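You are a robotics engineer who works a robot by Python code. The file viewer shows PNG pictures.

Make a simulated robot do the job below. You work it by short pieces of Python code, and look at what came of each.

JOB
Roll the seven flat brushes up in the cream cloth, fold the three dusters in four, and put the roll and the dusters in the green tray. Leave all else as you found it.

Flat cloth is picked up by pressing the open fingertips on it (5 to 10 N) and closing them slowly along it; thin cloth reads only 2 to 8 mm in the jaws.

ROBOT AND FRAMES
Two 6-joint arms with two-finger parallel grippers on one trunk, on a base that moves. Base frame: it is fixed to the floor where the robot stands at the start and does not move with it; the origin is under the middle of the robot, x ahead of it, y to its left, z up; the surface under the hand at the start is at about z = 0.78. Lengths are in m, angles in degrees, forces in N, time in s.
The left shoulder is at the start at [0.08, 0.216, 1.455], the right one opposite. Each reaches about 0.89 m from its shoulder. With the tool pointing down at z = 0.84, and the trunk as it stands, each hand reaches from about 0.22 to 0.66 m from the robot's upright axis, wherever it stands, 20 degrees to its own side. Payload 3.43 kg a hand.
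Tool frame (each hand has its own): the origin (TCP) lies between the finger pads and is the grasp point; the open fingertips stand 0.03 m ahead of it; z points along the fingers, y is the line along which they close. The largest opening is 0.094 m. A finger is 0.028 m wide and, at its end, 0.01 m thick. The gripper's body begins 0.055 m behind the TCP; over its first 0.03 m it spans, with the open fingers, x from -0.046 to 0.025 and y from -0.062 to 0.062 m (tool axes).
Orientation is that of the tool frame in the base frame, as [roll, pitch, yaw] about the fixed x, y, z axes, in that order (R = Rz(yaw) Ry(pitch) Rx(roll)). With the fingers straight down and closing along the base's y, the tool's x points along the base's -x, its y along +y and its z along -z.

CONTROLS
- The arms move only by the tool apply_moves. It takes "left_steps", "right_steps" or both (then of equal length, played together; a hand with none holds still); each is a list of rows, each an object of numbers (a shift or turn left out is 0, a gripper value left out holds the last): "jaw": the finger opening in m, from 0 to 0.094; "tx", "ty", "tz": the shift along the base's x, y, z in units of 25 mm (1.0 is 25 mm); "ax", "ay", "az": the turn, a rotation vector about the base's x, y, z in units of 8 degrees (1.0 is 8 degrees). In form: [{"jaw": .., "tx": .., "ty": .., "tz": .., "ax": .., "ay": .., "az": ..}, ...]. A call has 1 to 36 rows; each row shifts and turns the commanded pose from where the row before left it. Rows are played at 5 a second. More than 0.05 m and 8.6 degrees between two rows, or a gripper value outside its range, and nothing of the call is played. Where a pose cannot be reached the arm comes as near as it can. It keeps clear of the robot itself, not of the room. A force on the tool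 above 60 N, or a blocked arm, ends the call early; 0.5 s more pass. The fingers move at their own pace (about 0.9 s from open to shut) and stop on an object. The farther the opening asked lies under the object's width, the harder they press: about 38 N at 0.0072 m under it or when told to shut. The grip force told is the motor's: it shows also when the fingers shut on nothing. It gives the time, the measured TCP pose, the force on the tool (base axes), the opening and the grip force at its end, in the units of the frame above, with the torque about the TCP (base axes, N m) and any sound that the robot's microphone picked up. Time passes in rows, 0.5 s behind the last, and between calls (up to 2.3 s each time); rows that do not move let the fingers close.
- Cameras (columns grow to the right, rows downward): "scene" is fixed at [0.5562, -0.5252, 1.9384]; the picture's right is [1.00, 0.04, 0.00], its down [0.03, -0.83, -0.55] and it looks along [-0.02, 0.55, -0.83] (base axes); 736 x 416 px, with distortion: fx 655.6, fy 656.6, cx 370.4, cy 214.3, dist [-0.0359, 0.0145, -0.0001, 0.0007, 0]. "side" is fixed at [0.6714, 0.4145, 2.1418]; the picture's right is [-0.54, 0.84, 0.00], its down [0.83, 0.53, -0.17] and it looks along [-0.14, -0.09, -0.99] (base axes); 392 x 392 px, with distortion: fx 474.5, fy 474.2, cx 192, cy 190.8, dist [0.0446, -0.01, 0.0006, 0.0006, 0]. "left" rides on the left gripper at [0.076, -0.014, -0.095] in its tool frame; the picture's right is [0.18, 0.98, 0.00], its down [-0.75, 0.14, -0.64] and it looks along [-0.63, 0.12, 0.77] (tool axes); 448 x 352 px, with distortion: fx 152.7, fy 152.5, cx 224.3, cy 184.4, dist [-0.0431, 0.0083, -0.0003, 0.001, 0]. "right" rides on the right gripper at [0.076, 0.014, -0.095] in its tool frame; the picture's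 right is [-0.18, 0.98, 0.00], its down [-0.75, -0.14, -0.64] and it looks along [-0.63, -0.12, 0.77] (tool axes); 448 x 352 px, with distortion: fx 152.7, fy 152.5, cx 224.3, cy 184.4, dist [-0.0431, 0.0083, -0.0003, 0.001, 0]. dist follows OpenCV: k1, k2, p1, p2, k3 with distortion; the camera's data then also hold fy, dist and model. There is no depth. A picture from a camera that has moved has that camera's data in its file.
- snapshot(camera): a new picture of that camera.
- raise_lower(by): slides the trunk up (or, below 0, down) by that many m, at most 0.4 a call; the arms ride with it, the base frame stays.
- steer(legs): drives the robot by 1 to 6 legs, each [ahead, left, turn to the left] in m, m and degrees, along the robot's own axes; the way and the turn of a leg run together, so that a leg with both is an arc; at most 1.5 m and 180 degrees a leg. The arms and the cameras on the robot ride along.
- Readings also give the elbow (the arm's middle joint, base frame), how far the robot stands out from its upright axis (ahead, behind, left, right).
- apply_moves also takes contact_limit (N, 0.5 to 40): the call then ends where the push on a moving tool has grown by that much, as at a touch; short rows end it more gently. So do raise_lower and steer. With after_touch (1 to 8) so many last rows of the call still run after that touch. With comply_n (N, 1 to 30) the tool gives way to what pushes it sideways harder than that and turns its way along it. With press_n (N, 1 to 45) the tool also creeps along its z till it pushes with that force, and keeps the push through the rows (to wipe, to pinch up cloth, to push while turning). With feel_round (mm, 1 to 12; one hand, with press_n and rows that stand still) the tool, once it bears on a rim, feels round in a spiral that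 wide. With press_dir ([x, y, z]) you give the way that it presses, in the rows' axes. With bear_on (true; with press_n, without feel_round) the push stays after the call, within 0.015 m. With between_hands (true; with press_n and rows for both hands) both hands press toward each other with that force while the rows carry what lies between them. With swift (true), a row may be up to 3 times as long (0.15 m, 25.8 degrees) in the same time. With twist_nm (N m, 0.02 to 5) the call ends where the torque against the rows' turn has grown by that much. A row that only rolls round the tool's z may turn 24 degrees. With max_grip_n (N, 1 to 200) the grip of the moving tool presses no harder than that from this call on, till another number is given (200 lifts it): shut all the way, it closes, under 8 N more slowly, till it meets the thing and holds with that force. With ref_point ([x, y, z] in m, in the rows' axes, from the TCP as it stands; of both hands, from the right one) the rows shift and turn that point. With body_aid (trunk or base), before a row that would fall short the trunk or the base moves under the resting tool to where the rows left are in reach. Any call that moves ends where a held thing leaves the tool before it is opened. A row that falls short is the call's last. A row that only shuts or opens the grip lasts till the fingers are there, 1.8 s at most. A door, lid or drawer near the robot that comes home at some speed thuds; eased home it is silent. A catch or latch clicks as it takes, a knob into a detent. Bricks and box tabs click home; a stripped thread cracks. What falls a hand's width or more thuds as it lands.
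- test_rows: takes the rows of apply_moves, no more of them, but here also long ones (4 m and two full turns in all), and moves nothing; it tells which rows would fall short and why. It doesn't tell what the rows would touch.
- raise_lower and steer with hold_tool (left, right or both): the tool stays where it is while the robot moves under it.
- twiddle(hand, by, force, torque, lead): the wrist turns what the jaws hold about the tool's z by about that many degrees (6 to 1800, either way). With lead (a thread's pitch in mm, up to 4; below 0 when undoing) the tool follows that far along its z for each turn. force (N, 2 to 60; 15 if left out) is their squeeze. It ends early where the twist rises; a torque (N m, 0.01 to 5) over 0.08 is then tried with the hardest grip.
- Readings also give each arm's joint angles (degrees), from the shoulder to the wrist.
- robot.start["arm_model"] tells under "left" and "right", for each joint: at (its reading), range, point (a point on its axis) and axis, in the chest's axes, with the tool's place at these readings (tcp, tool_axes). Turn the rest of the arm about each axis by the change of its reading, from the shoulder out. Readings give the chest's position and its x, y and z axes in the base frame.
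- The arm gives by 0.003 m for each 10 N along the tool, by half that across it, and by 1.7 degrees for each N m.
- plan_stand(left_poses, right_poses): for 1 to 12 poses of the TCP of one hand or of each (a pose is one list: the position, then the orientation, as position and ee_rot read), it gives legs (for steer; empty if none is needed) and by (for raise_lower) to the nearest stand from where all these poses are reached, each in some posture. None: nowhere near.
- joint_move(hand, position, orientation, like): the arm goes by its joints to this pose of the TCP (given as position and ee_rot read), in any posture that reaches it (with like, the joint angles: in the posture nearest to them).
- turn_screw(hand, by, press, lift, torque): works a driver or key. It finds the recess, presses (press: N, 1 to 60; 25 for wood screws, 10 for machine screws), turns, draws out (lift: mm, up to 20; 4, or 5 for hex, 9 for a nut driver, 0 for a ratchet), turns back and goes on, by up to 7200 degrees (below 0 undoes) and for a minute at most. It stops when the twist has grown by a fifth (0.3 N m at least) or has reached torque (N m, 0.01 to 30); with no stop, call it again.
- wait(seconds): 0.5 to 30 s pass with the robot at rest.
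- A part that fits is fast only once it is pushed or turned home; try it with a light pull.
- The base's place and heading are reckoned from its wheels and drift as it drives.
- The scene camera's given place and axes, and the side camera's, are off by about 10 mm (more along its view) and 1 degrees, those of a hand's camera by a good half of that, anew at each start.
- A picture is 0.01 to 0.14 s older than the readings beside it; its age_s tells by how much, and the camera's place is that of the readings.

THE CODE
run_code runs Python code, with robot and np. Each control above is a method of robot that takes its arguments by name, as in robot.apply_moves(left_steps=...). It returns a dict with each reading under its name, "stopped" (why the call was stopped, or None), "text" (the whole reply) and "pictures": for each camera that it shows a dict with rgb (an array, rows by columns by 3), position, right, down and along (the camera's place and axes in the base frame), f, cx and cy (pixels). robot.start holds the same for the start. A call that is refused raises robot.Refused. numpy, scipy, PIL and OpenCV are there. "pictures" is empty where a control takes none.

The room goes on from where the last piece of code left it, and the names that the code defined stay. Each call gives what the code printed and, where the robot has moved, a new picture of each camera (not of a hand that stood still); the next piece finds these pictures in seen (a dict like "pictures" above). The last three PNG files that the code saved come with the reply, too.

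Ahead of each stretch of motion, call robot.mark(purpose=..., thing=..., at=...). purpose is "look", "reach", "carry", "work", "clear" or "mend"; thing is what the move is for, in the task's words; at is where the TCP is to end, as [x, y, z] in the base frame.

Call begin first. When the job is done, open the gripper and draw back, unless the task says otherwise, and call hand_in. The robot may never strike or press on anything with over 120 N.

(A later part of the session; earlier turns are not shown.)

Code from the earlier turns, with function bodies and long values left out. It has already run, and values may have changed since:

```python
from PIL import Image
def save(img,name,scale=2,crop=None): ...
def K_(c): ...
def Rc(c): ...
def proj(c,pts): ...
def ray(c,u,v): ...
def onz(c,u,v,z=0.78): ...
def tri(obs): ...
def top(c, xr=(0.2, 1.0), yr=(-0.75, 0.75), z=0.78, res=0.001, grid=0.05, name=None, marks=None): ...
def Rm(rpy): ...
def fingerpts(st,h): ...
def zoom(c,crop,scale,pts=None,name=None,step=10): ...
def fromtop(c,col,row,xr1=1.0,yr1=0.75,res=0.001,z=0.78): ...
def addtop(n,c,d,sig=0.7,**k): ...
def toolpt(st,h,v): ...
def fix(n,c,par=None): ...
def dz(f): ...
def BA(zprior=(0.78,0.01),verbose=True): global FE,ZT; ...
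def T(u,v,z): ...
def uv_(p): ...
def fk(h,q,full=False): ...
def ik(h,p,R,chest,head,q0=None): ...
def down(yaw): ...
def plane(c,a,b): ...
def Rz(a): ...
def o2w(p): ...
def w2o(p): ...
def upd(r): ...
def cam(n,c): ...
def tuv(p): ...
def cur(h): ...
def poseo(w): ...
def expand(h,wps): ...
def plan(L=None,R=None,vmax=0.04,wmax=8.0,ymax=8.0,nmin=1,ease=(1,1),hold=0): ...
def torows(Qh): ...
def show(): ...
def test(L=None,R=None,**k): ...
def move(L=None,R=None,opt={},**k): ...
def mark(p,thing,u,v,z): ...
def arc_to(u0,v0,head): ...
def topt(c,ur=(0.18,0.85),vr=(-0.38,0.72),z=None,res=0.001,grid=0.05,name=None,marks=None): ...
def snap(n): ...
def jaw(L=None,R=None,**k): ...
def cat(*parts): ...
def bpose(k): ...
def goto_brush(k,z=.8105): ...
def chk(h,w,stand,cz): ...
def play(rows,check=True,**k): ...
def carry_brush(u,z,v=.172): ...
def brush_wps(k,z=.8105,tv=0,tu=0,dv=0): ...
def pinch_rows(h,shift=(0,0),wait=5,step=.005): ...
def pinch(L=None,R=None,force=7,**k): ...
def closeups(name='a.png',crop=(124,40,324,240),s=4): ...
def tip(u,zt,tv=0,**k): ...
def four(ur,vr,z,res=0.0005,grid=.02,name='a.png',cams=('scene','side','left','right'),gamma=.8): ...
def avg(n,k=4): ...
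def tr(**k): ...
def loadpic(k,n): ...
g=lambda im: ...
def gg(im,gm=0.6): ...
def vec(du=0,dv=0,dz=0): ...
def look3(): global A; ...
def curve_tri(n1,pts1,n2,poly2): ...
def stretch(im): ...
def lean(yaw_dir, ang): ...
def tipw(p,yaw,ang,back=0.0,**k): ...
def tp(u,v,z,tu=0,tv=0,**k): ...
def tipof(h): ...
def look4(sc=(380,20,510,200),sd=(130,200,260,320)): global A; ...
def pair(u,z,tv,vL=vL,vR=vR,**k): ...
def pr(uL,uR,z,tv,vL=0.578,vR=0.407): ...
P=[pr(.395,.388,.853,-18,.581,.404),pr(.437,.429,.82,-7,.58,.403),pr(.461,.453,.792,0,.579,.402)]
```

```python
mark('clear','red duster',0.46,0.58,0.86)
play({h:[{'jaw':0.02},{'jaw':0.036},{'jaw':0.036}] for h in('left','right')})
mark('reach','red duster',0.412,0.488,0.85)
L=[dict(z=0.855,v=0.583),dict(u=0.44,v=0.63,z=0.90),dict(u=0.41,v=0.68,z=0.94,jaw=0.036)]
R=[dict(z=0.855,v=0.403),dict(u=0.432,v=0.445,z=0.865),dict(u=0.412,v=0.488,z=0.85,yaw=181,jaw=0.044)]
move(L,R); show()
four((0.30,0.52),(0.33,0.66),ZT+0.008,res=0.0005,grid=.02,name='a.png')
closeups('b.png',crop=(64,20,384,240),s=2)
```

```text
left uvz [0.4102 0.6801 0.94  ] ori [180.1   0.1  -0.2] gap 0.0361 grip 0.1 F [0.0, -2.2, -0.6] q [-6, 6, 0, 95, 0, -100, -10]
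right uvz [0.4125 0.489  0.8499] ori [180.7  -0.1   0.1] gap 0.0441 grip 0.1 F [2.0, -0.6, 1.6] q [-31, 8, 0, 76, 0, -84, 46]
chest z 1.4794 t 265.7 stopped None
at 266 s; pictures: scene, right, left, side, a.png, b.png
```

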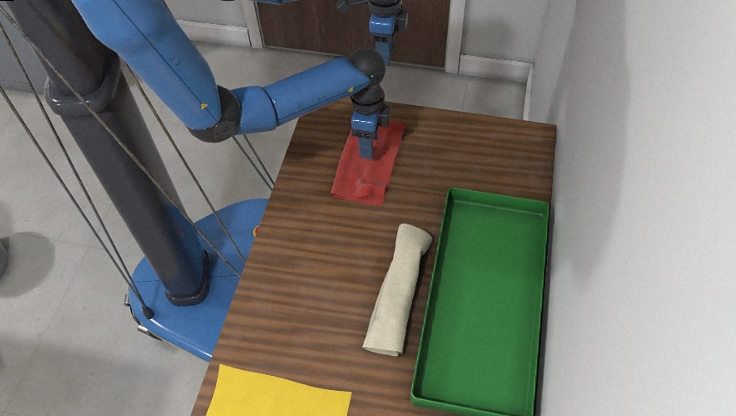

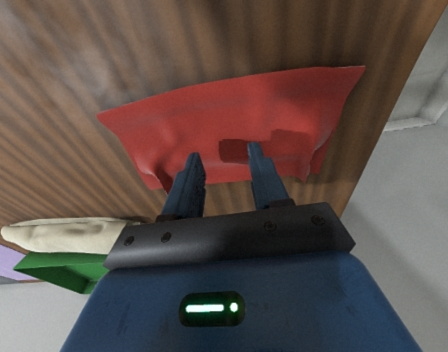

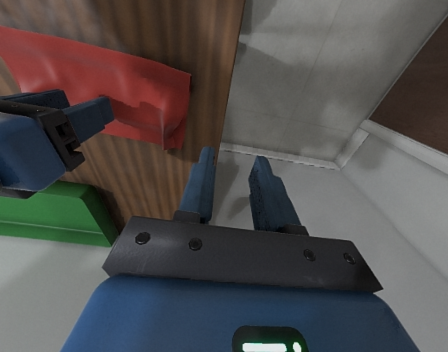

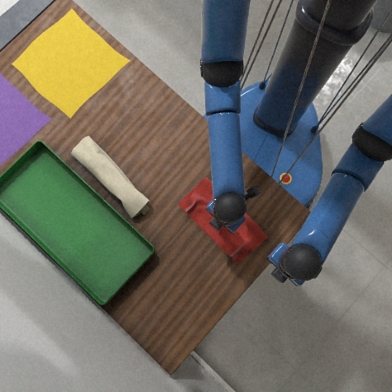

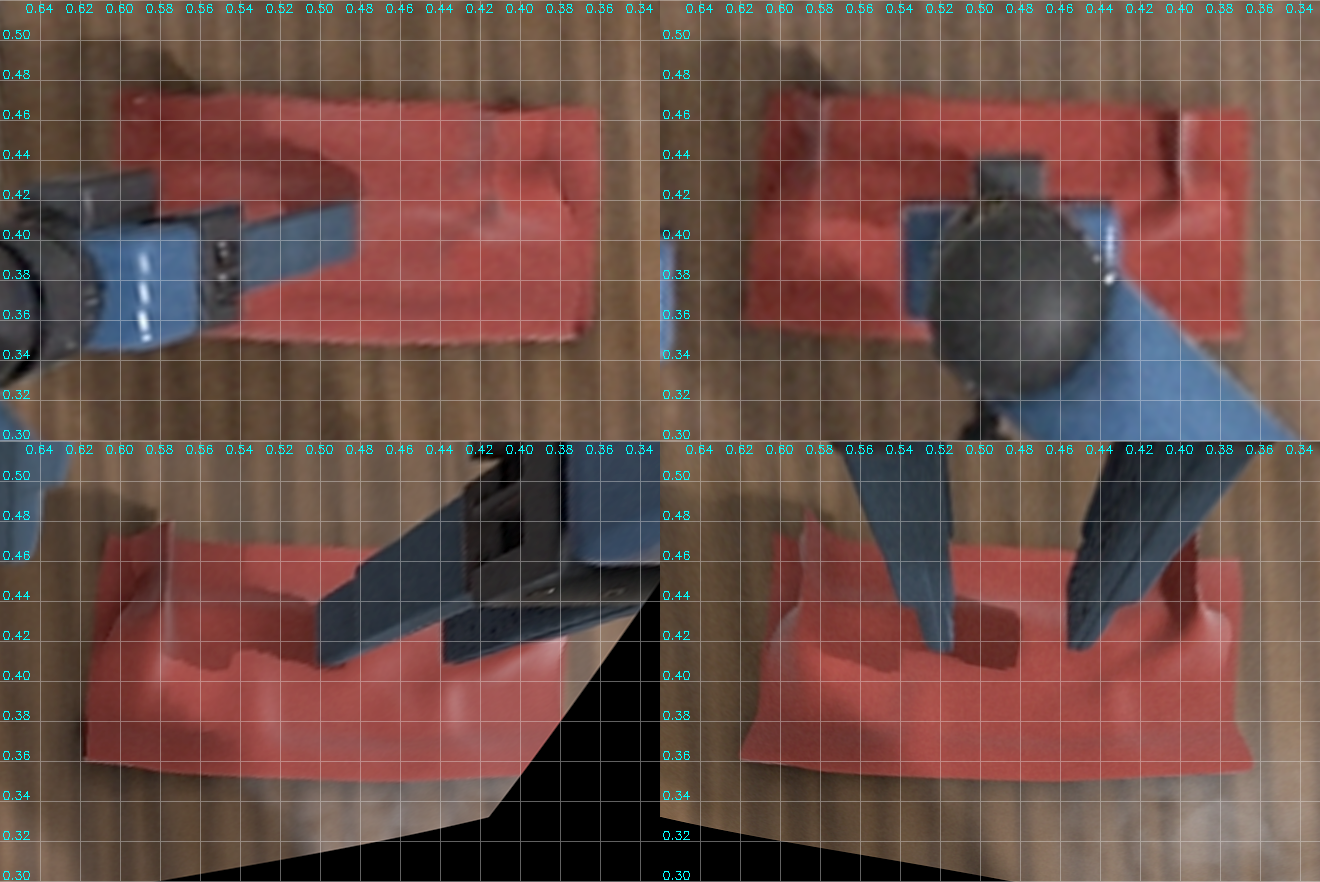

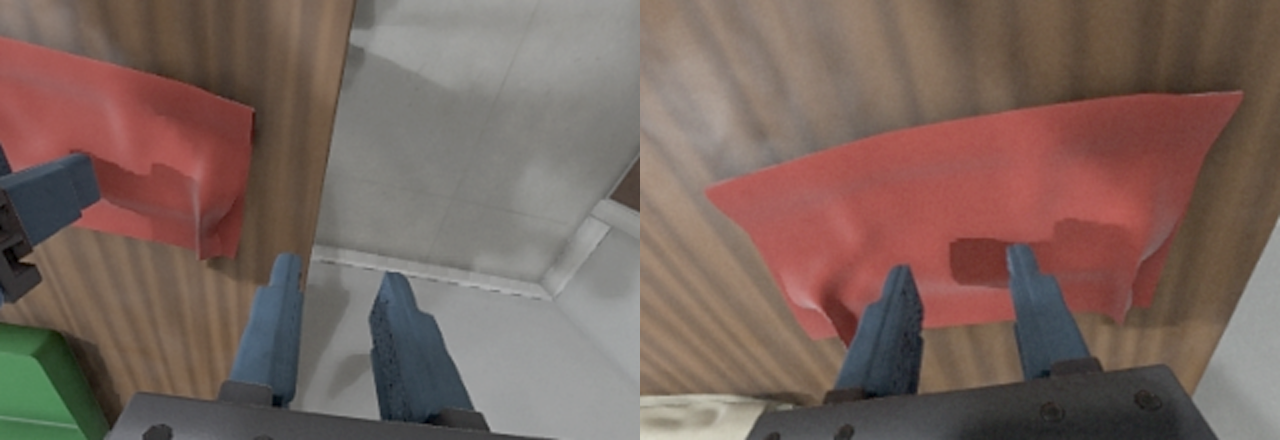

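```python
mark('reach','red duster',0.410,0.4885,0.816)
move(R=[dict(u=0.410,v=0.4885,z=0.8215,yaw=179)],vmax=0.02)
pinch(None,(0,0),force=8,wait=4); show()
four((0.30,0.52),(0.33,0.66),ZT+0.008,res=0.0005,grid=.02,name='a.png')
closeups('b.png',crop=(64,20,384,240),s=2)
```

```text
left uvz [0.4098 0.6798 0.9398] ori [180.1   0.2  -0.2] gap 0.0361 grip 0.0 F [0.0, -2.0, -0.5] q [-6, 6, 0, 95, 0, -100, -10]
right uvz [0.4097 0.4889 0.8122] ori [179.4   0.1  -0. ] gap 0.0023 grip 37.6 F [1.7, -1.1, 8.2] q [-31, 9, 0, 67, 0, -76, 48]
chest z 1.4794 t 271.2 stopped None
at 271 s; pictures: scene, right, side, a.png, b.png
```

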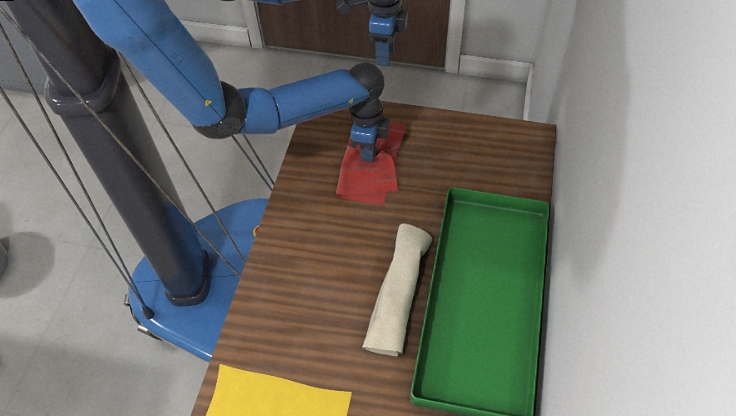

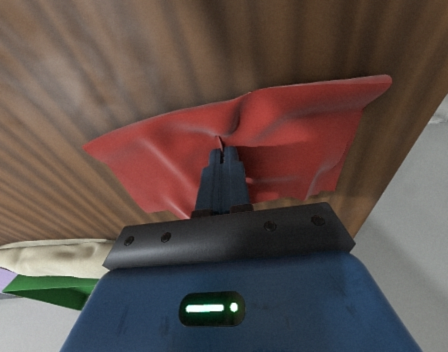

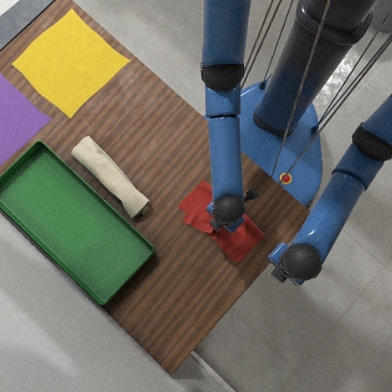

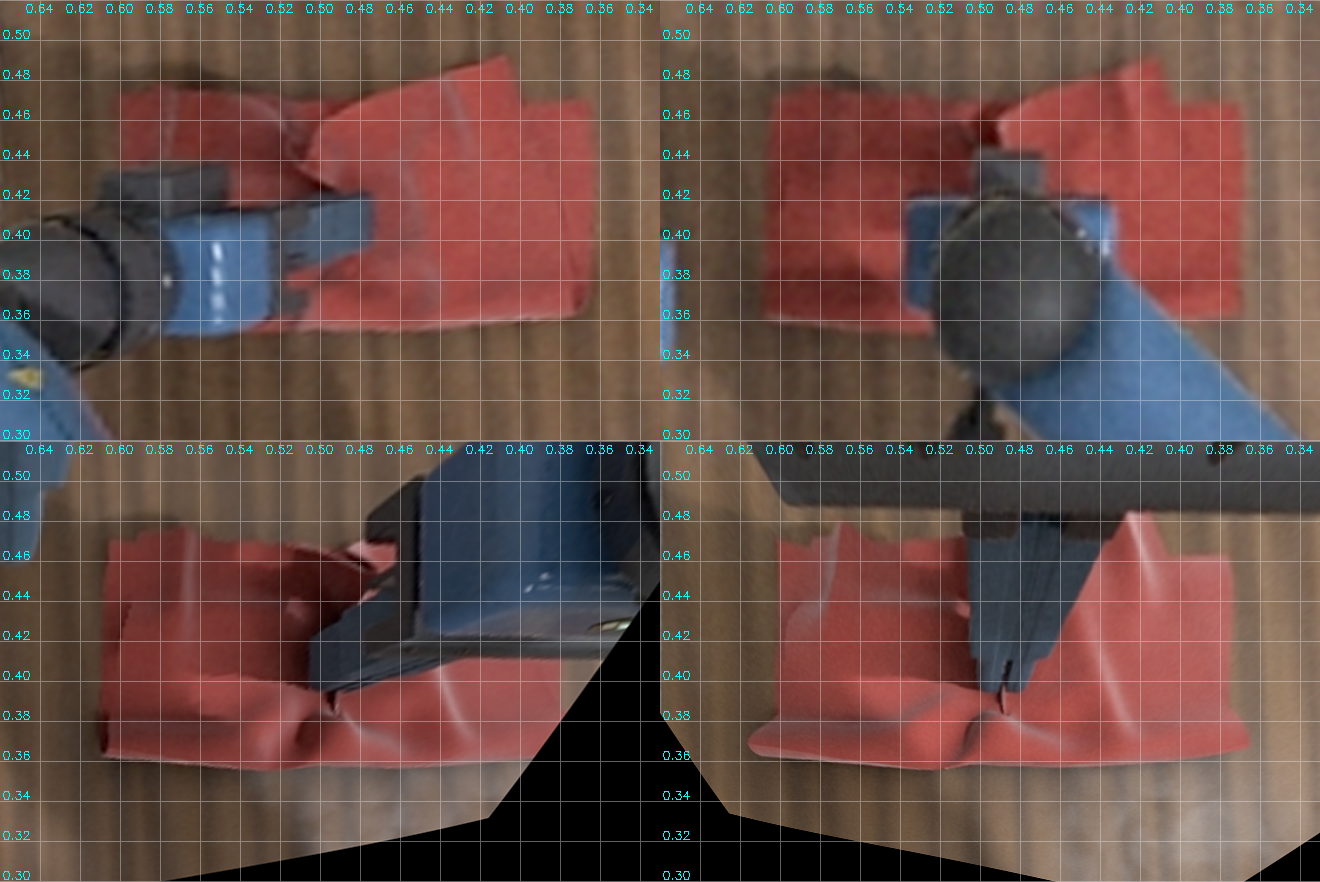

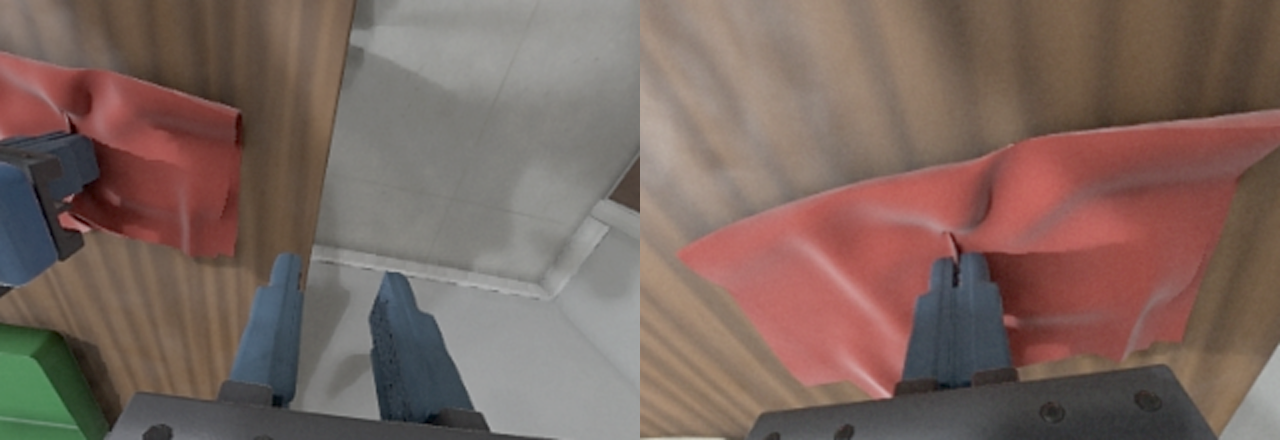

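```python
A={n:avg(n,8) for n in ('scene','side','left','right')}
Image.fromarray(gg(zoom(A['scene'],(325,110,420,215),10,step=10),.7)).save('a.png')
Image.fromarray(gg(zoom(A['left'],(0,20,200,170),7,step=10),.7)).save('b.png')
Image.fromarray(gg(zoom(A['right'],(75,60,400,230),5,step=10),.7)).save('c.png')
```

```text
at 271 s; pictures: a.png, b.png, c.png
```

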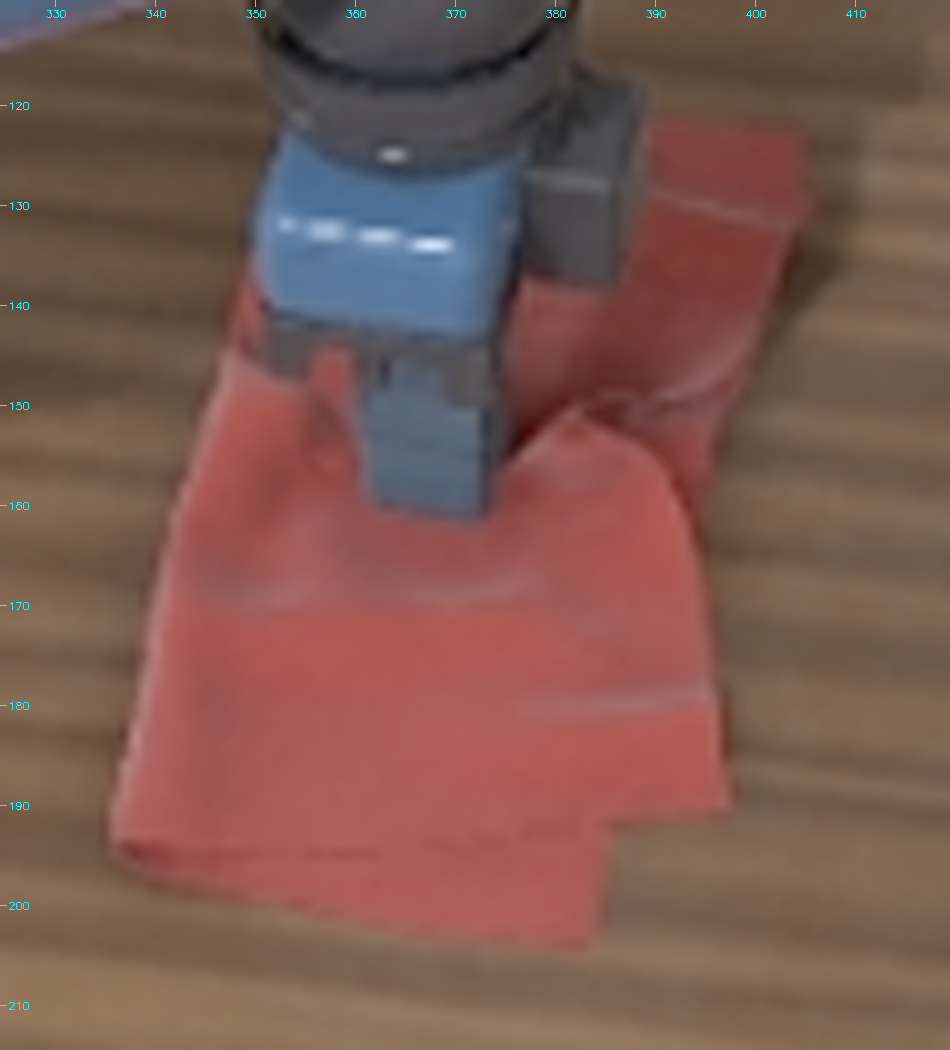

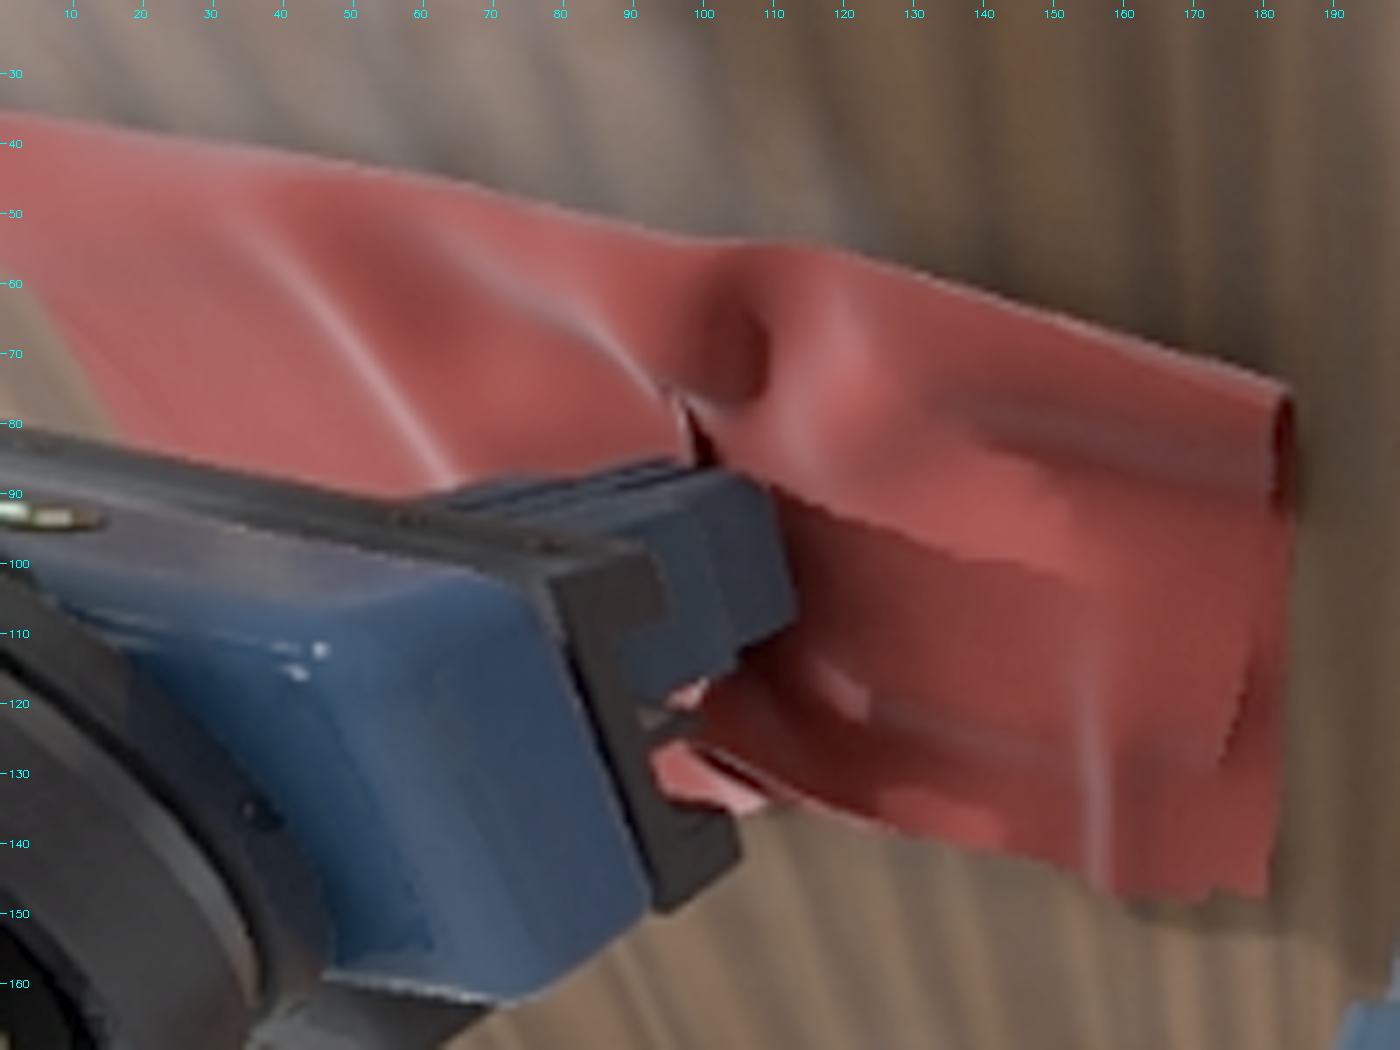

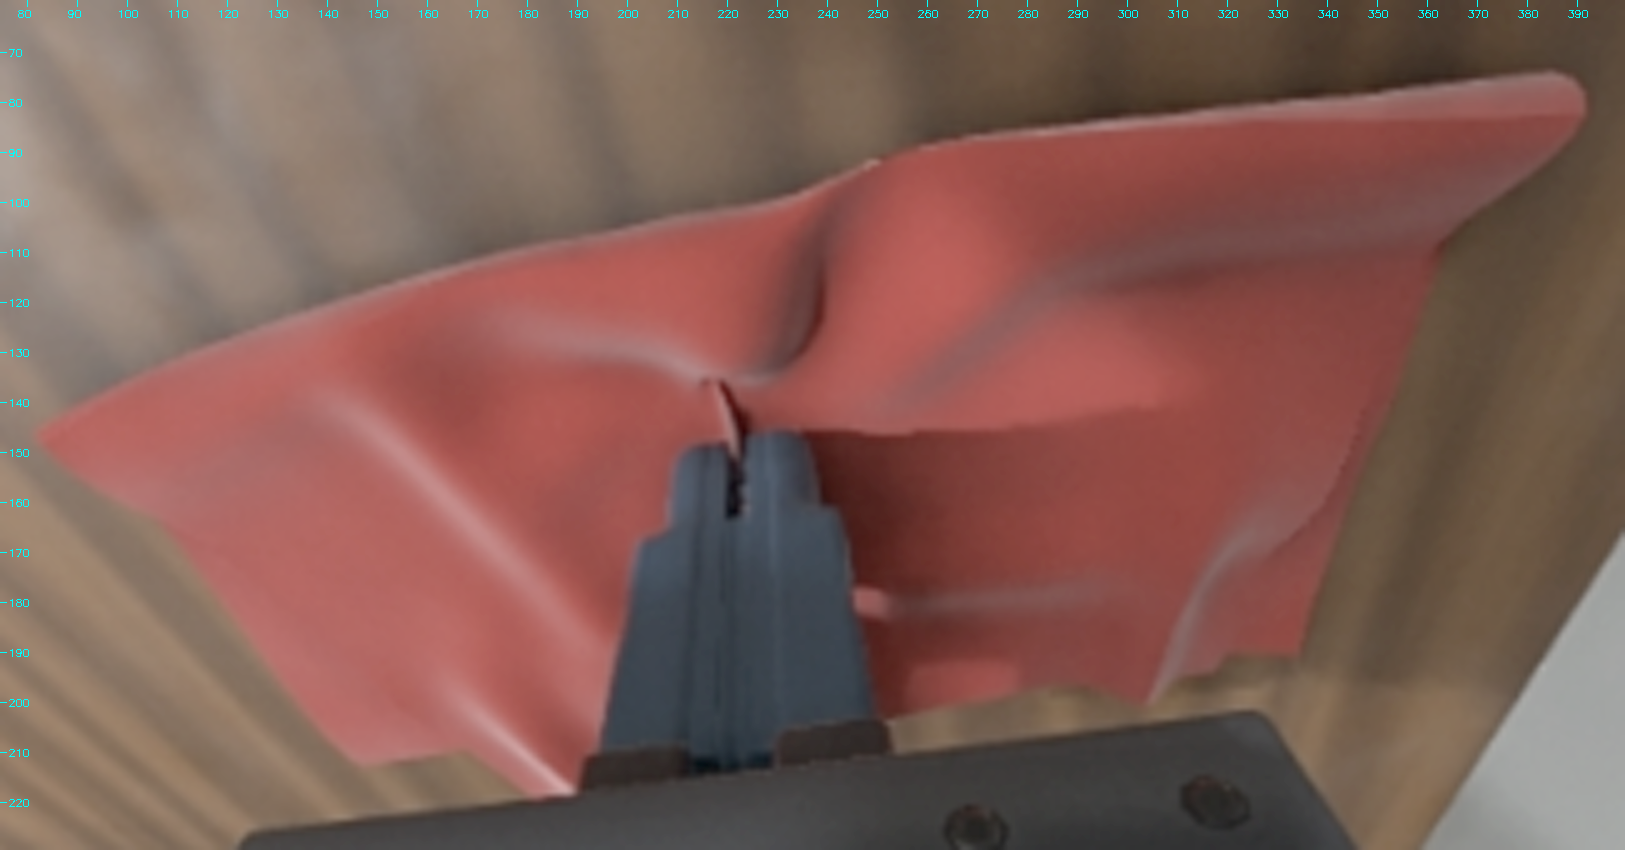

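```python
mark('mend','red duster',0.41,0.4885,0.845)
play({'right':[{'jaw':j} for j in (0.013,0.021,0.029,0.037,0.045,0.05,0.05)]})
move(R=[dict(z=0.85)]); show()
four((0.30,0.52),(0.33,0.66),ZT+0.006,res=0.0005,grid=.02,name='a.png')
closeups('b.png',crop=(0,20,400,240),s=2)
```

```text
left uvz [0.4102 0.6799 0.9398] ori [180.1   0.2  -0.1] gap 0.0361 grip 0.1 F [0.5, -1.8, -0.6] q [-6, 6, 0, 95, 0, -100, -10]
right uvz [0.4094 0.4879 0.8467] ori [179.4  -0.1   0.1] gap 0.0498 grip 0.1 F [1.1, 0.0, 0.1] q [-31, 7, 0, 76, 0, -84, 48]
chest z 1.4794 t 274.6 stopped None
at 275 s; pictures: scene, right, side, a.png, b.png
```

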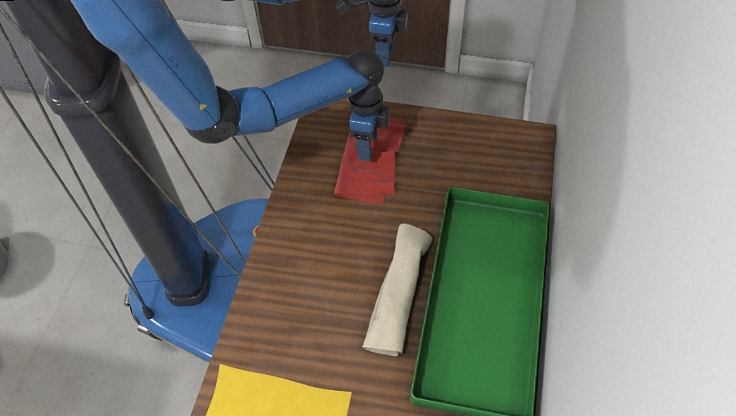

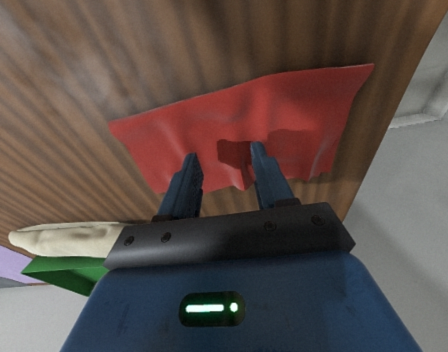

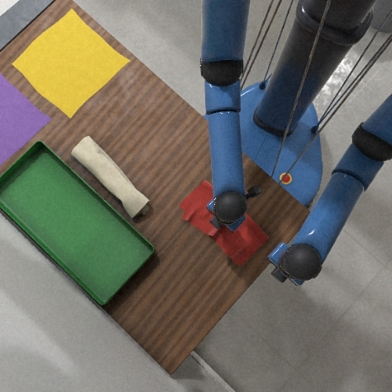

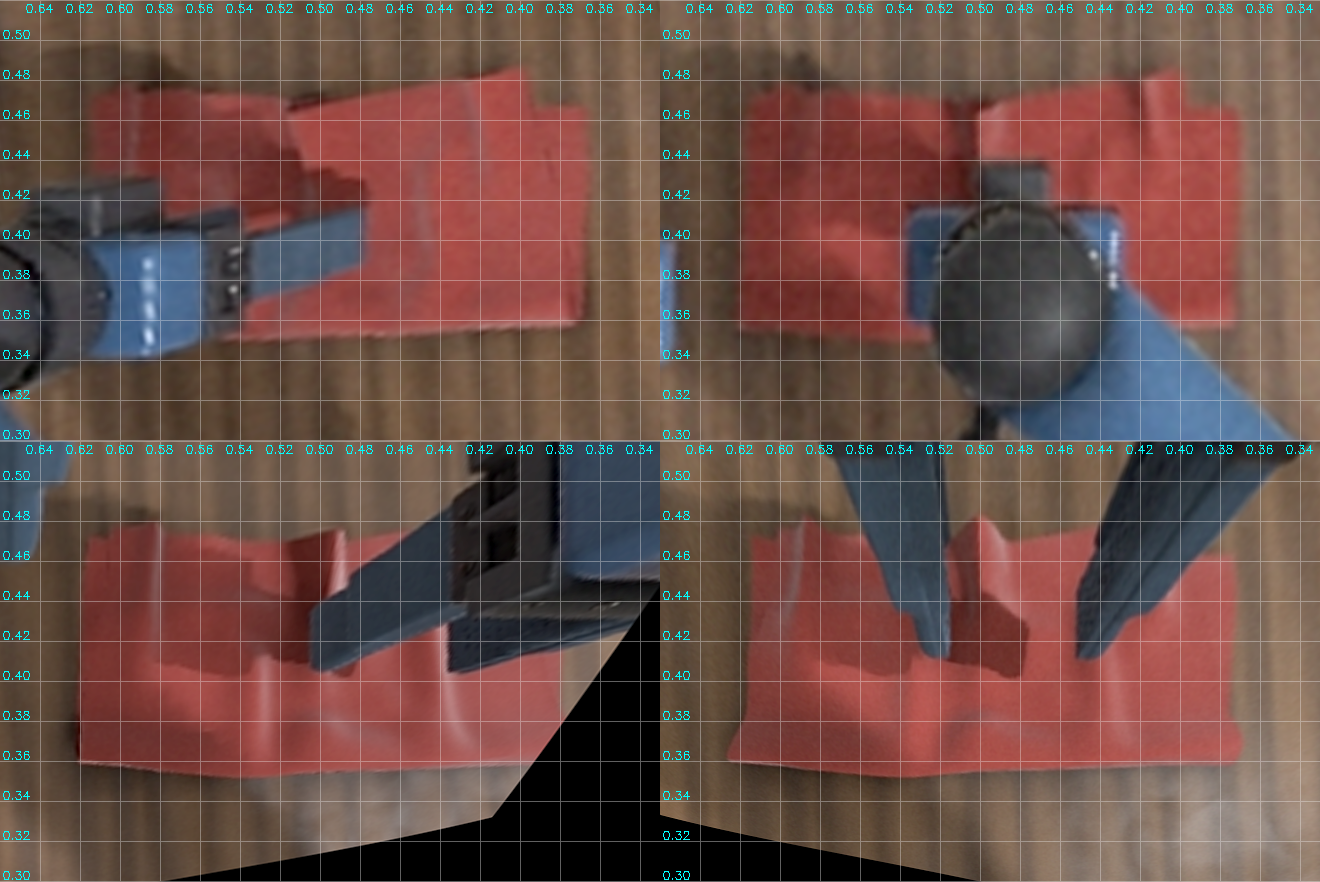

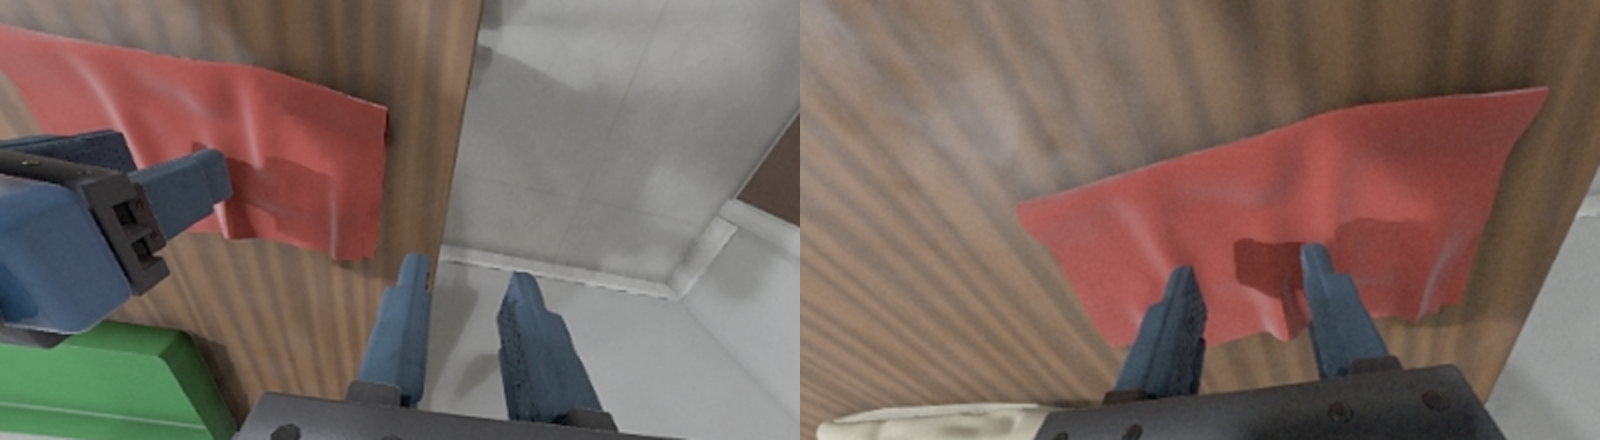

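```python
mark('reach','red duster',0.426,0.396,0.818)
move(R=[dict(u=0.424,v=0.405,z=0.842,jaw=0.036,tu=1.5,yaw=180),dict(u=0.426,v=0.3945,z=0.8215,jaw=0.034)]); show()
four((0.33,0.51),(0.34,0.48),ZT+0.005,res=0.00025,grid=.01,name='a.png',cams=('scene','right'))
closeups('b.png',crop=(124,60,324,240),s=4)
```

```text
left uvz [0.4102 0.6796 0.9397] ori [180.1   0.2  -0.1] gap 0.0361 grip 0.1 F [0.8, -2.0, -0.5] q [-6, 6, 0, 95, 0, -100, -10]
right uvz [0.4264 0.3953 0.8214] ori [179.9   1.3   0.3] gap 0.0346 grip 0.1 F [1.8, 0.7, 0.7] q [-18, 0, 0, 80, 1, -80, 34]
chest z 1.4794 t 276.0 stopped None
at 276 s; pictures: scene, right, side, a.png, b.png
```

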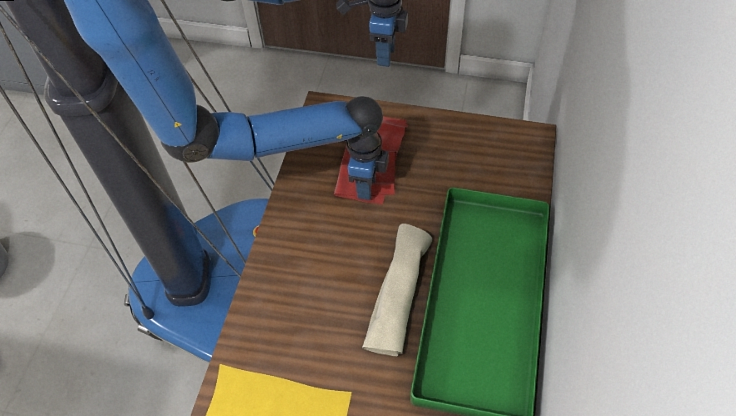

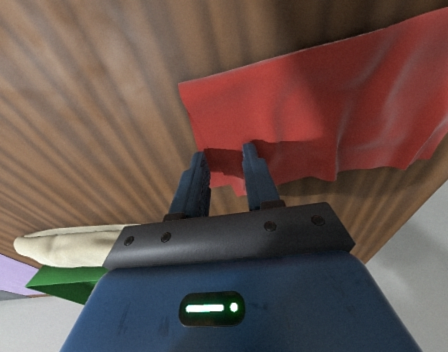

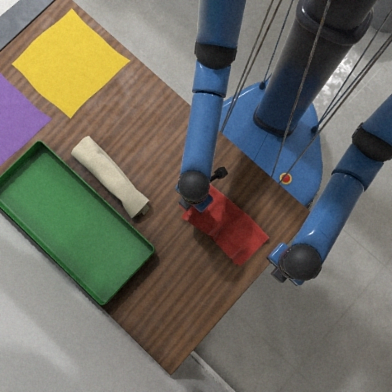

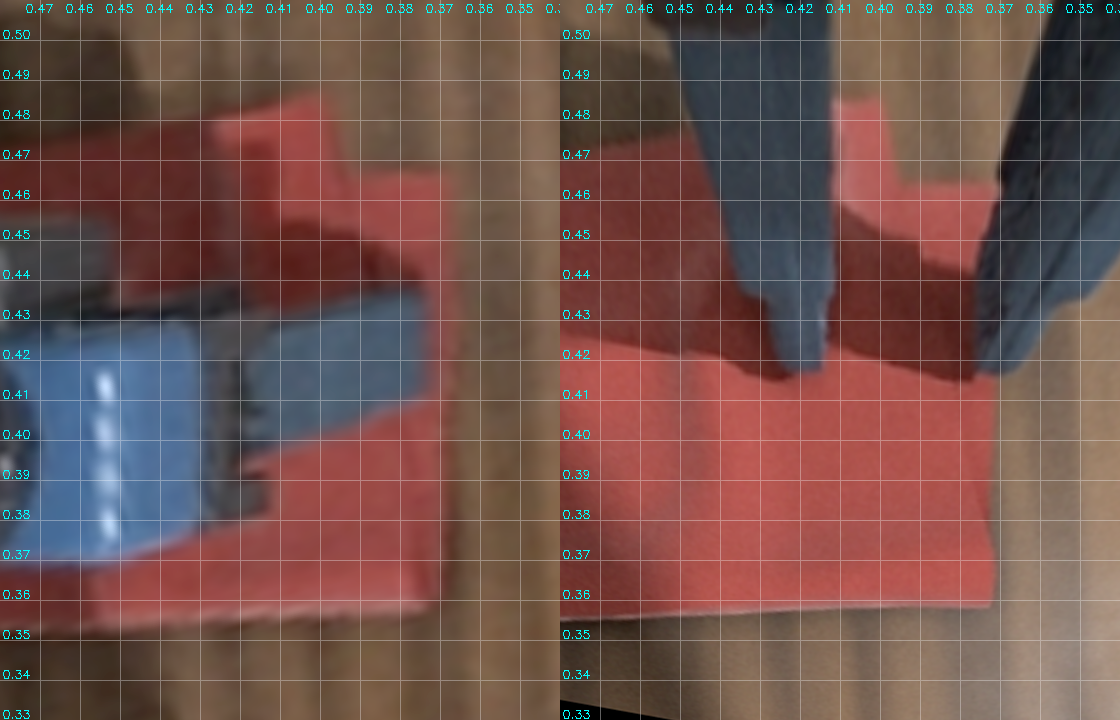

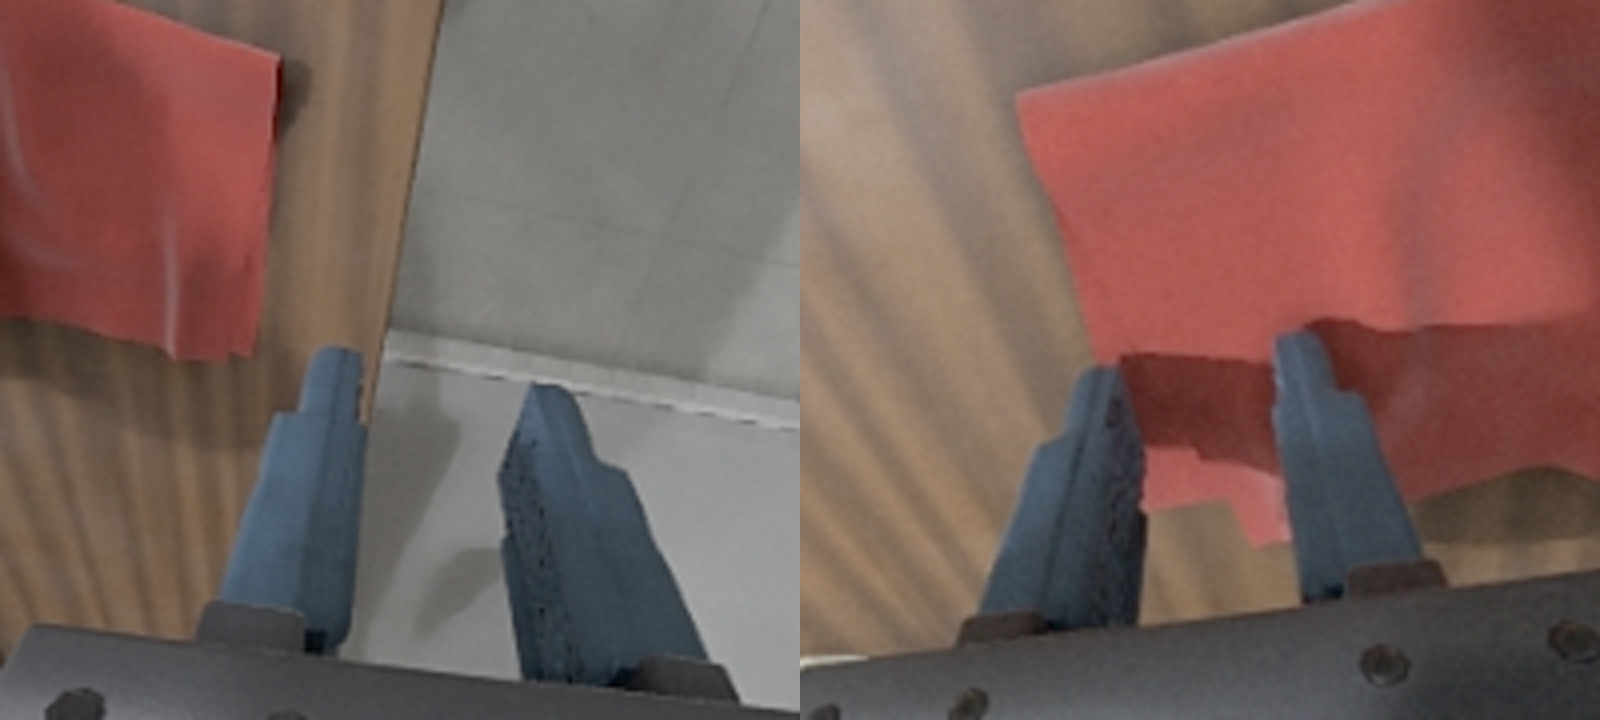

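```python
pinch(None,(0,0.014),force=8,wait=4); show()
four((0.33,0.51),(0.34,0.52),ZT+0.005,res=0.00025,grid=.01,name='a.png',cams=('scene','right'))
closeups('b.png',crop=(124,60,324,240),s=4)
A={n:avg(n,4) for n in ('scene','side','left','right')}
Image.fromarray(gg(zoom(A['scene'],(325,140,420,215),10,step=10),.7)).save('c.png')
```

```text
left uvz [0.4098 0.6793 0.9398] ori [180.1   0.2  -0.2] gap 0.0361 grip 0.1 F [0.6, -2.0, -0.5] q [-6, 6, 0, 95, 0, -100, -10]
right uvz [0.4264 0.4092 0.8122] ori [179.9   1.2  -0. ] gap 0.0015 grip 38.5 F [1.3, -1.6, 6.9] q [-20, 2, 0, 76, 1, -78, 36]
chest z 1.4794 t 278.6 stopped None
at 279 s; pictures: scene, right, side, a.png, b.png, c.png
```

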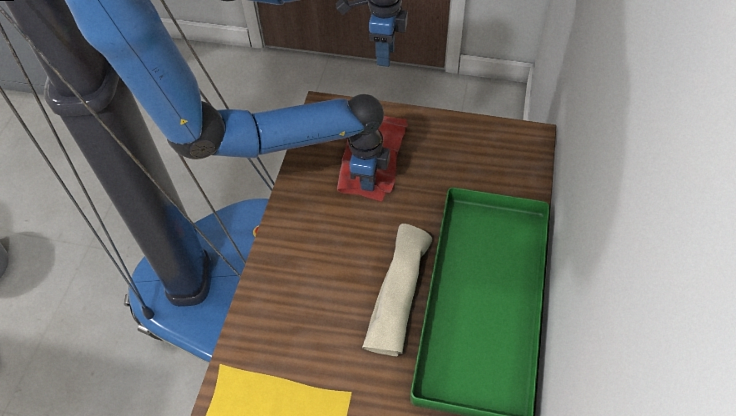

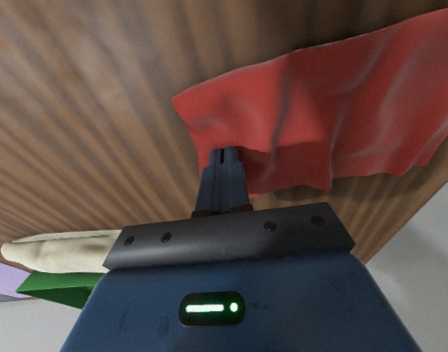

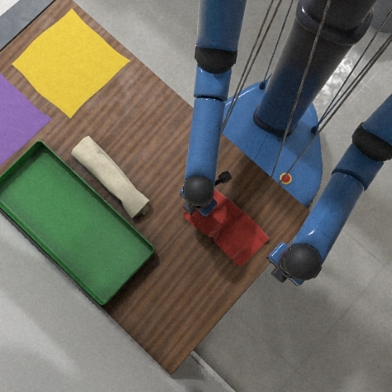

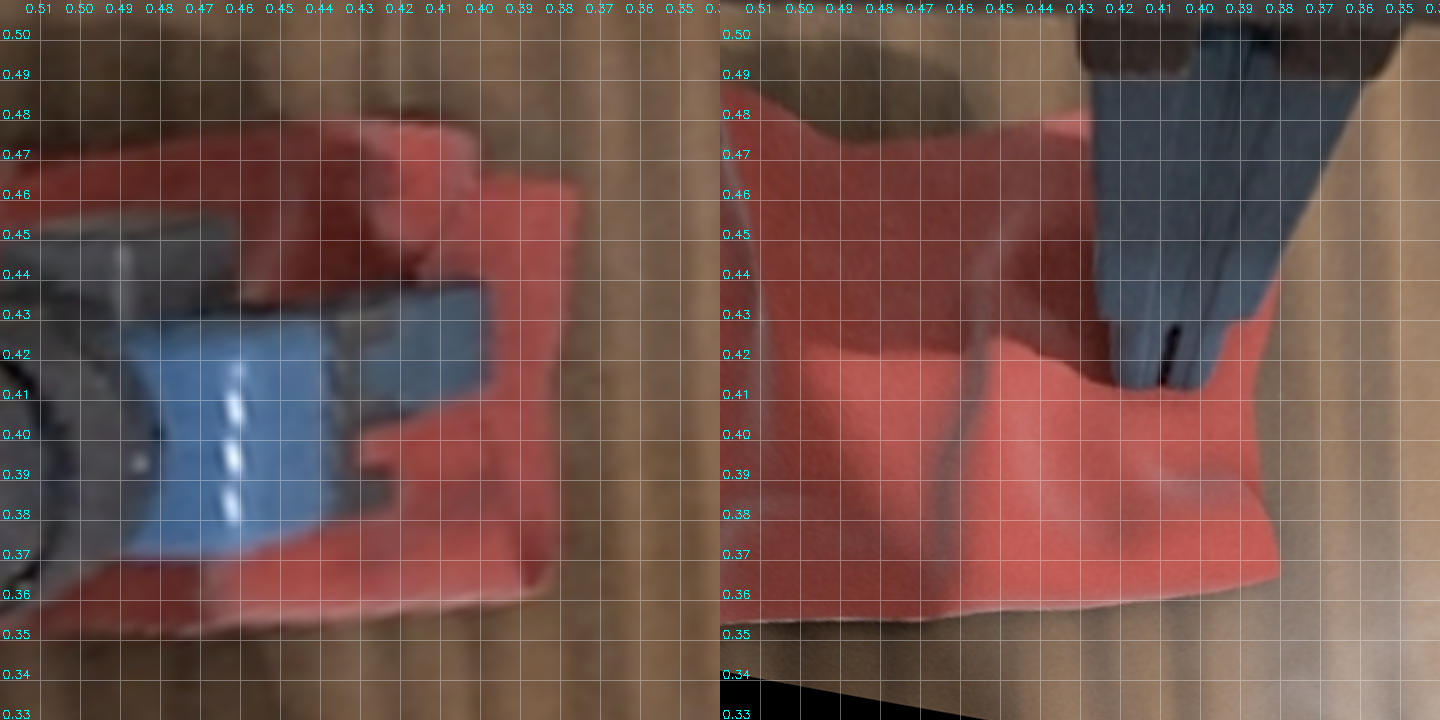

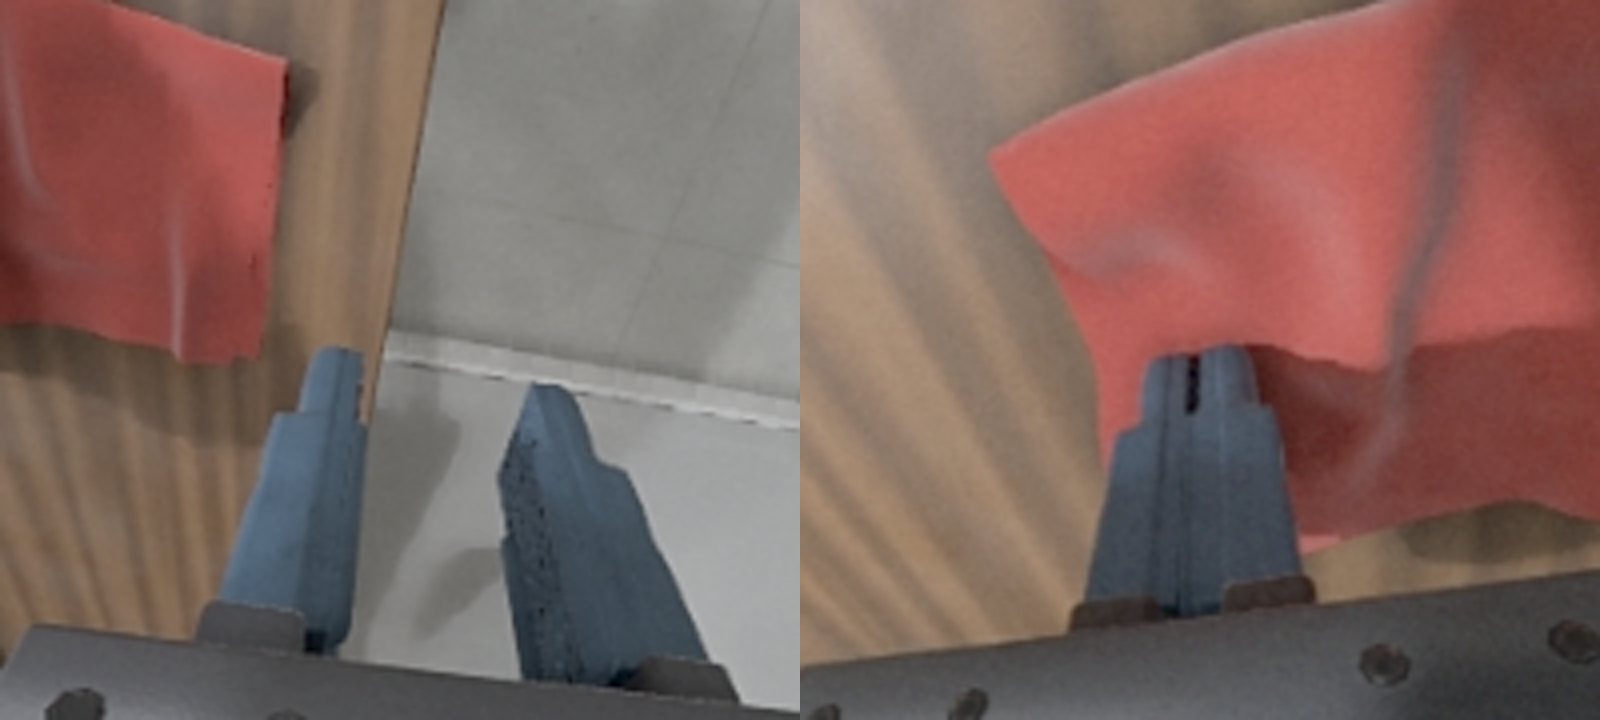

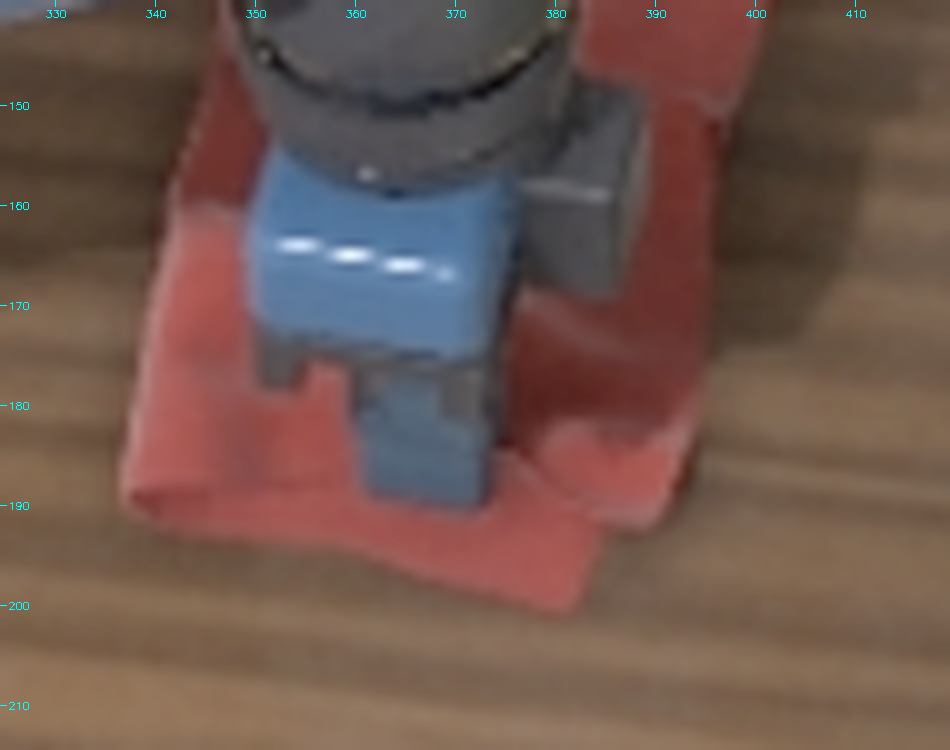

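```python
mark('mend','red duster',0.424,0.375,0.822)
move(R=[dict(v=0.394,z=0.8125),dict(v=0.388,z=0.822,tu=0),dict(u=0.422,v=0.376,z=0.824)],vmax=0.008); show()
four((0.30,0.52),(0.33,0.66),ZT+0.006,res=0.0005,grid=.02,name='a.png')
A={n:avg(n,4) for n in ('scene','side','left','right')}
Image.fromarray(gg(zoom(A['scene'],(325,110,420,215),10,step=10),.7)).save('c.png')
closeups('b.png',crop=(0,20,400,240),s=2)
```

```text
left uvz [0.4103 0.6794 0.9397] ori [180.1   0.2  -0.1] gap 0.0361 grip 0.1 F [0.8, -1.8, -0.4] q [-6, 6, 0, 95, 0, -100, -10]
right uvz [0.4217 0.3756 0.8219] ori [179.9   0.3   0.2] gap 0.0015 grip 37.9 F [0.4, -1.5, 0.0] q [-16, -2, 0, 83, 0, -80, 32]
chest z 1.4794 t 280.3 stopped None
at 280 s; pictures: scene, right, side, a.png, c.png, b.png
```

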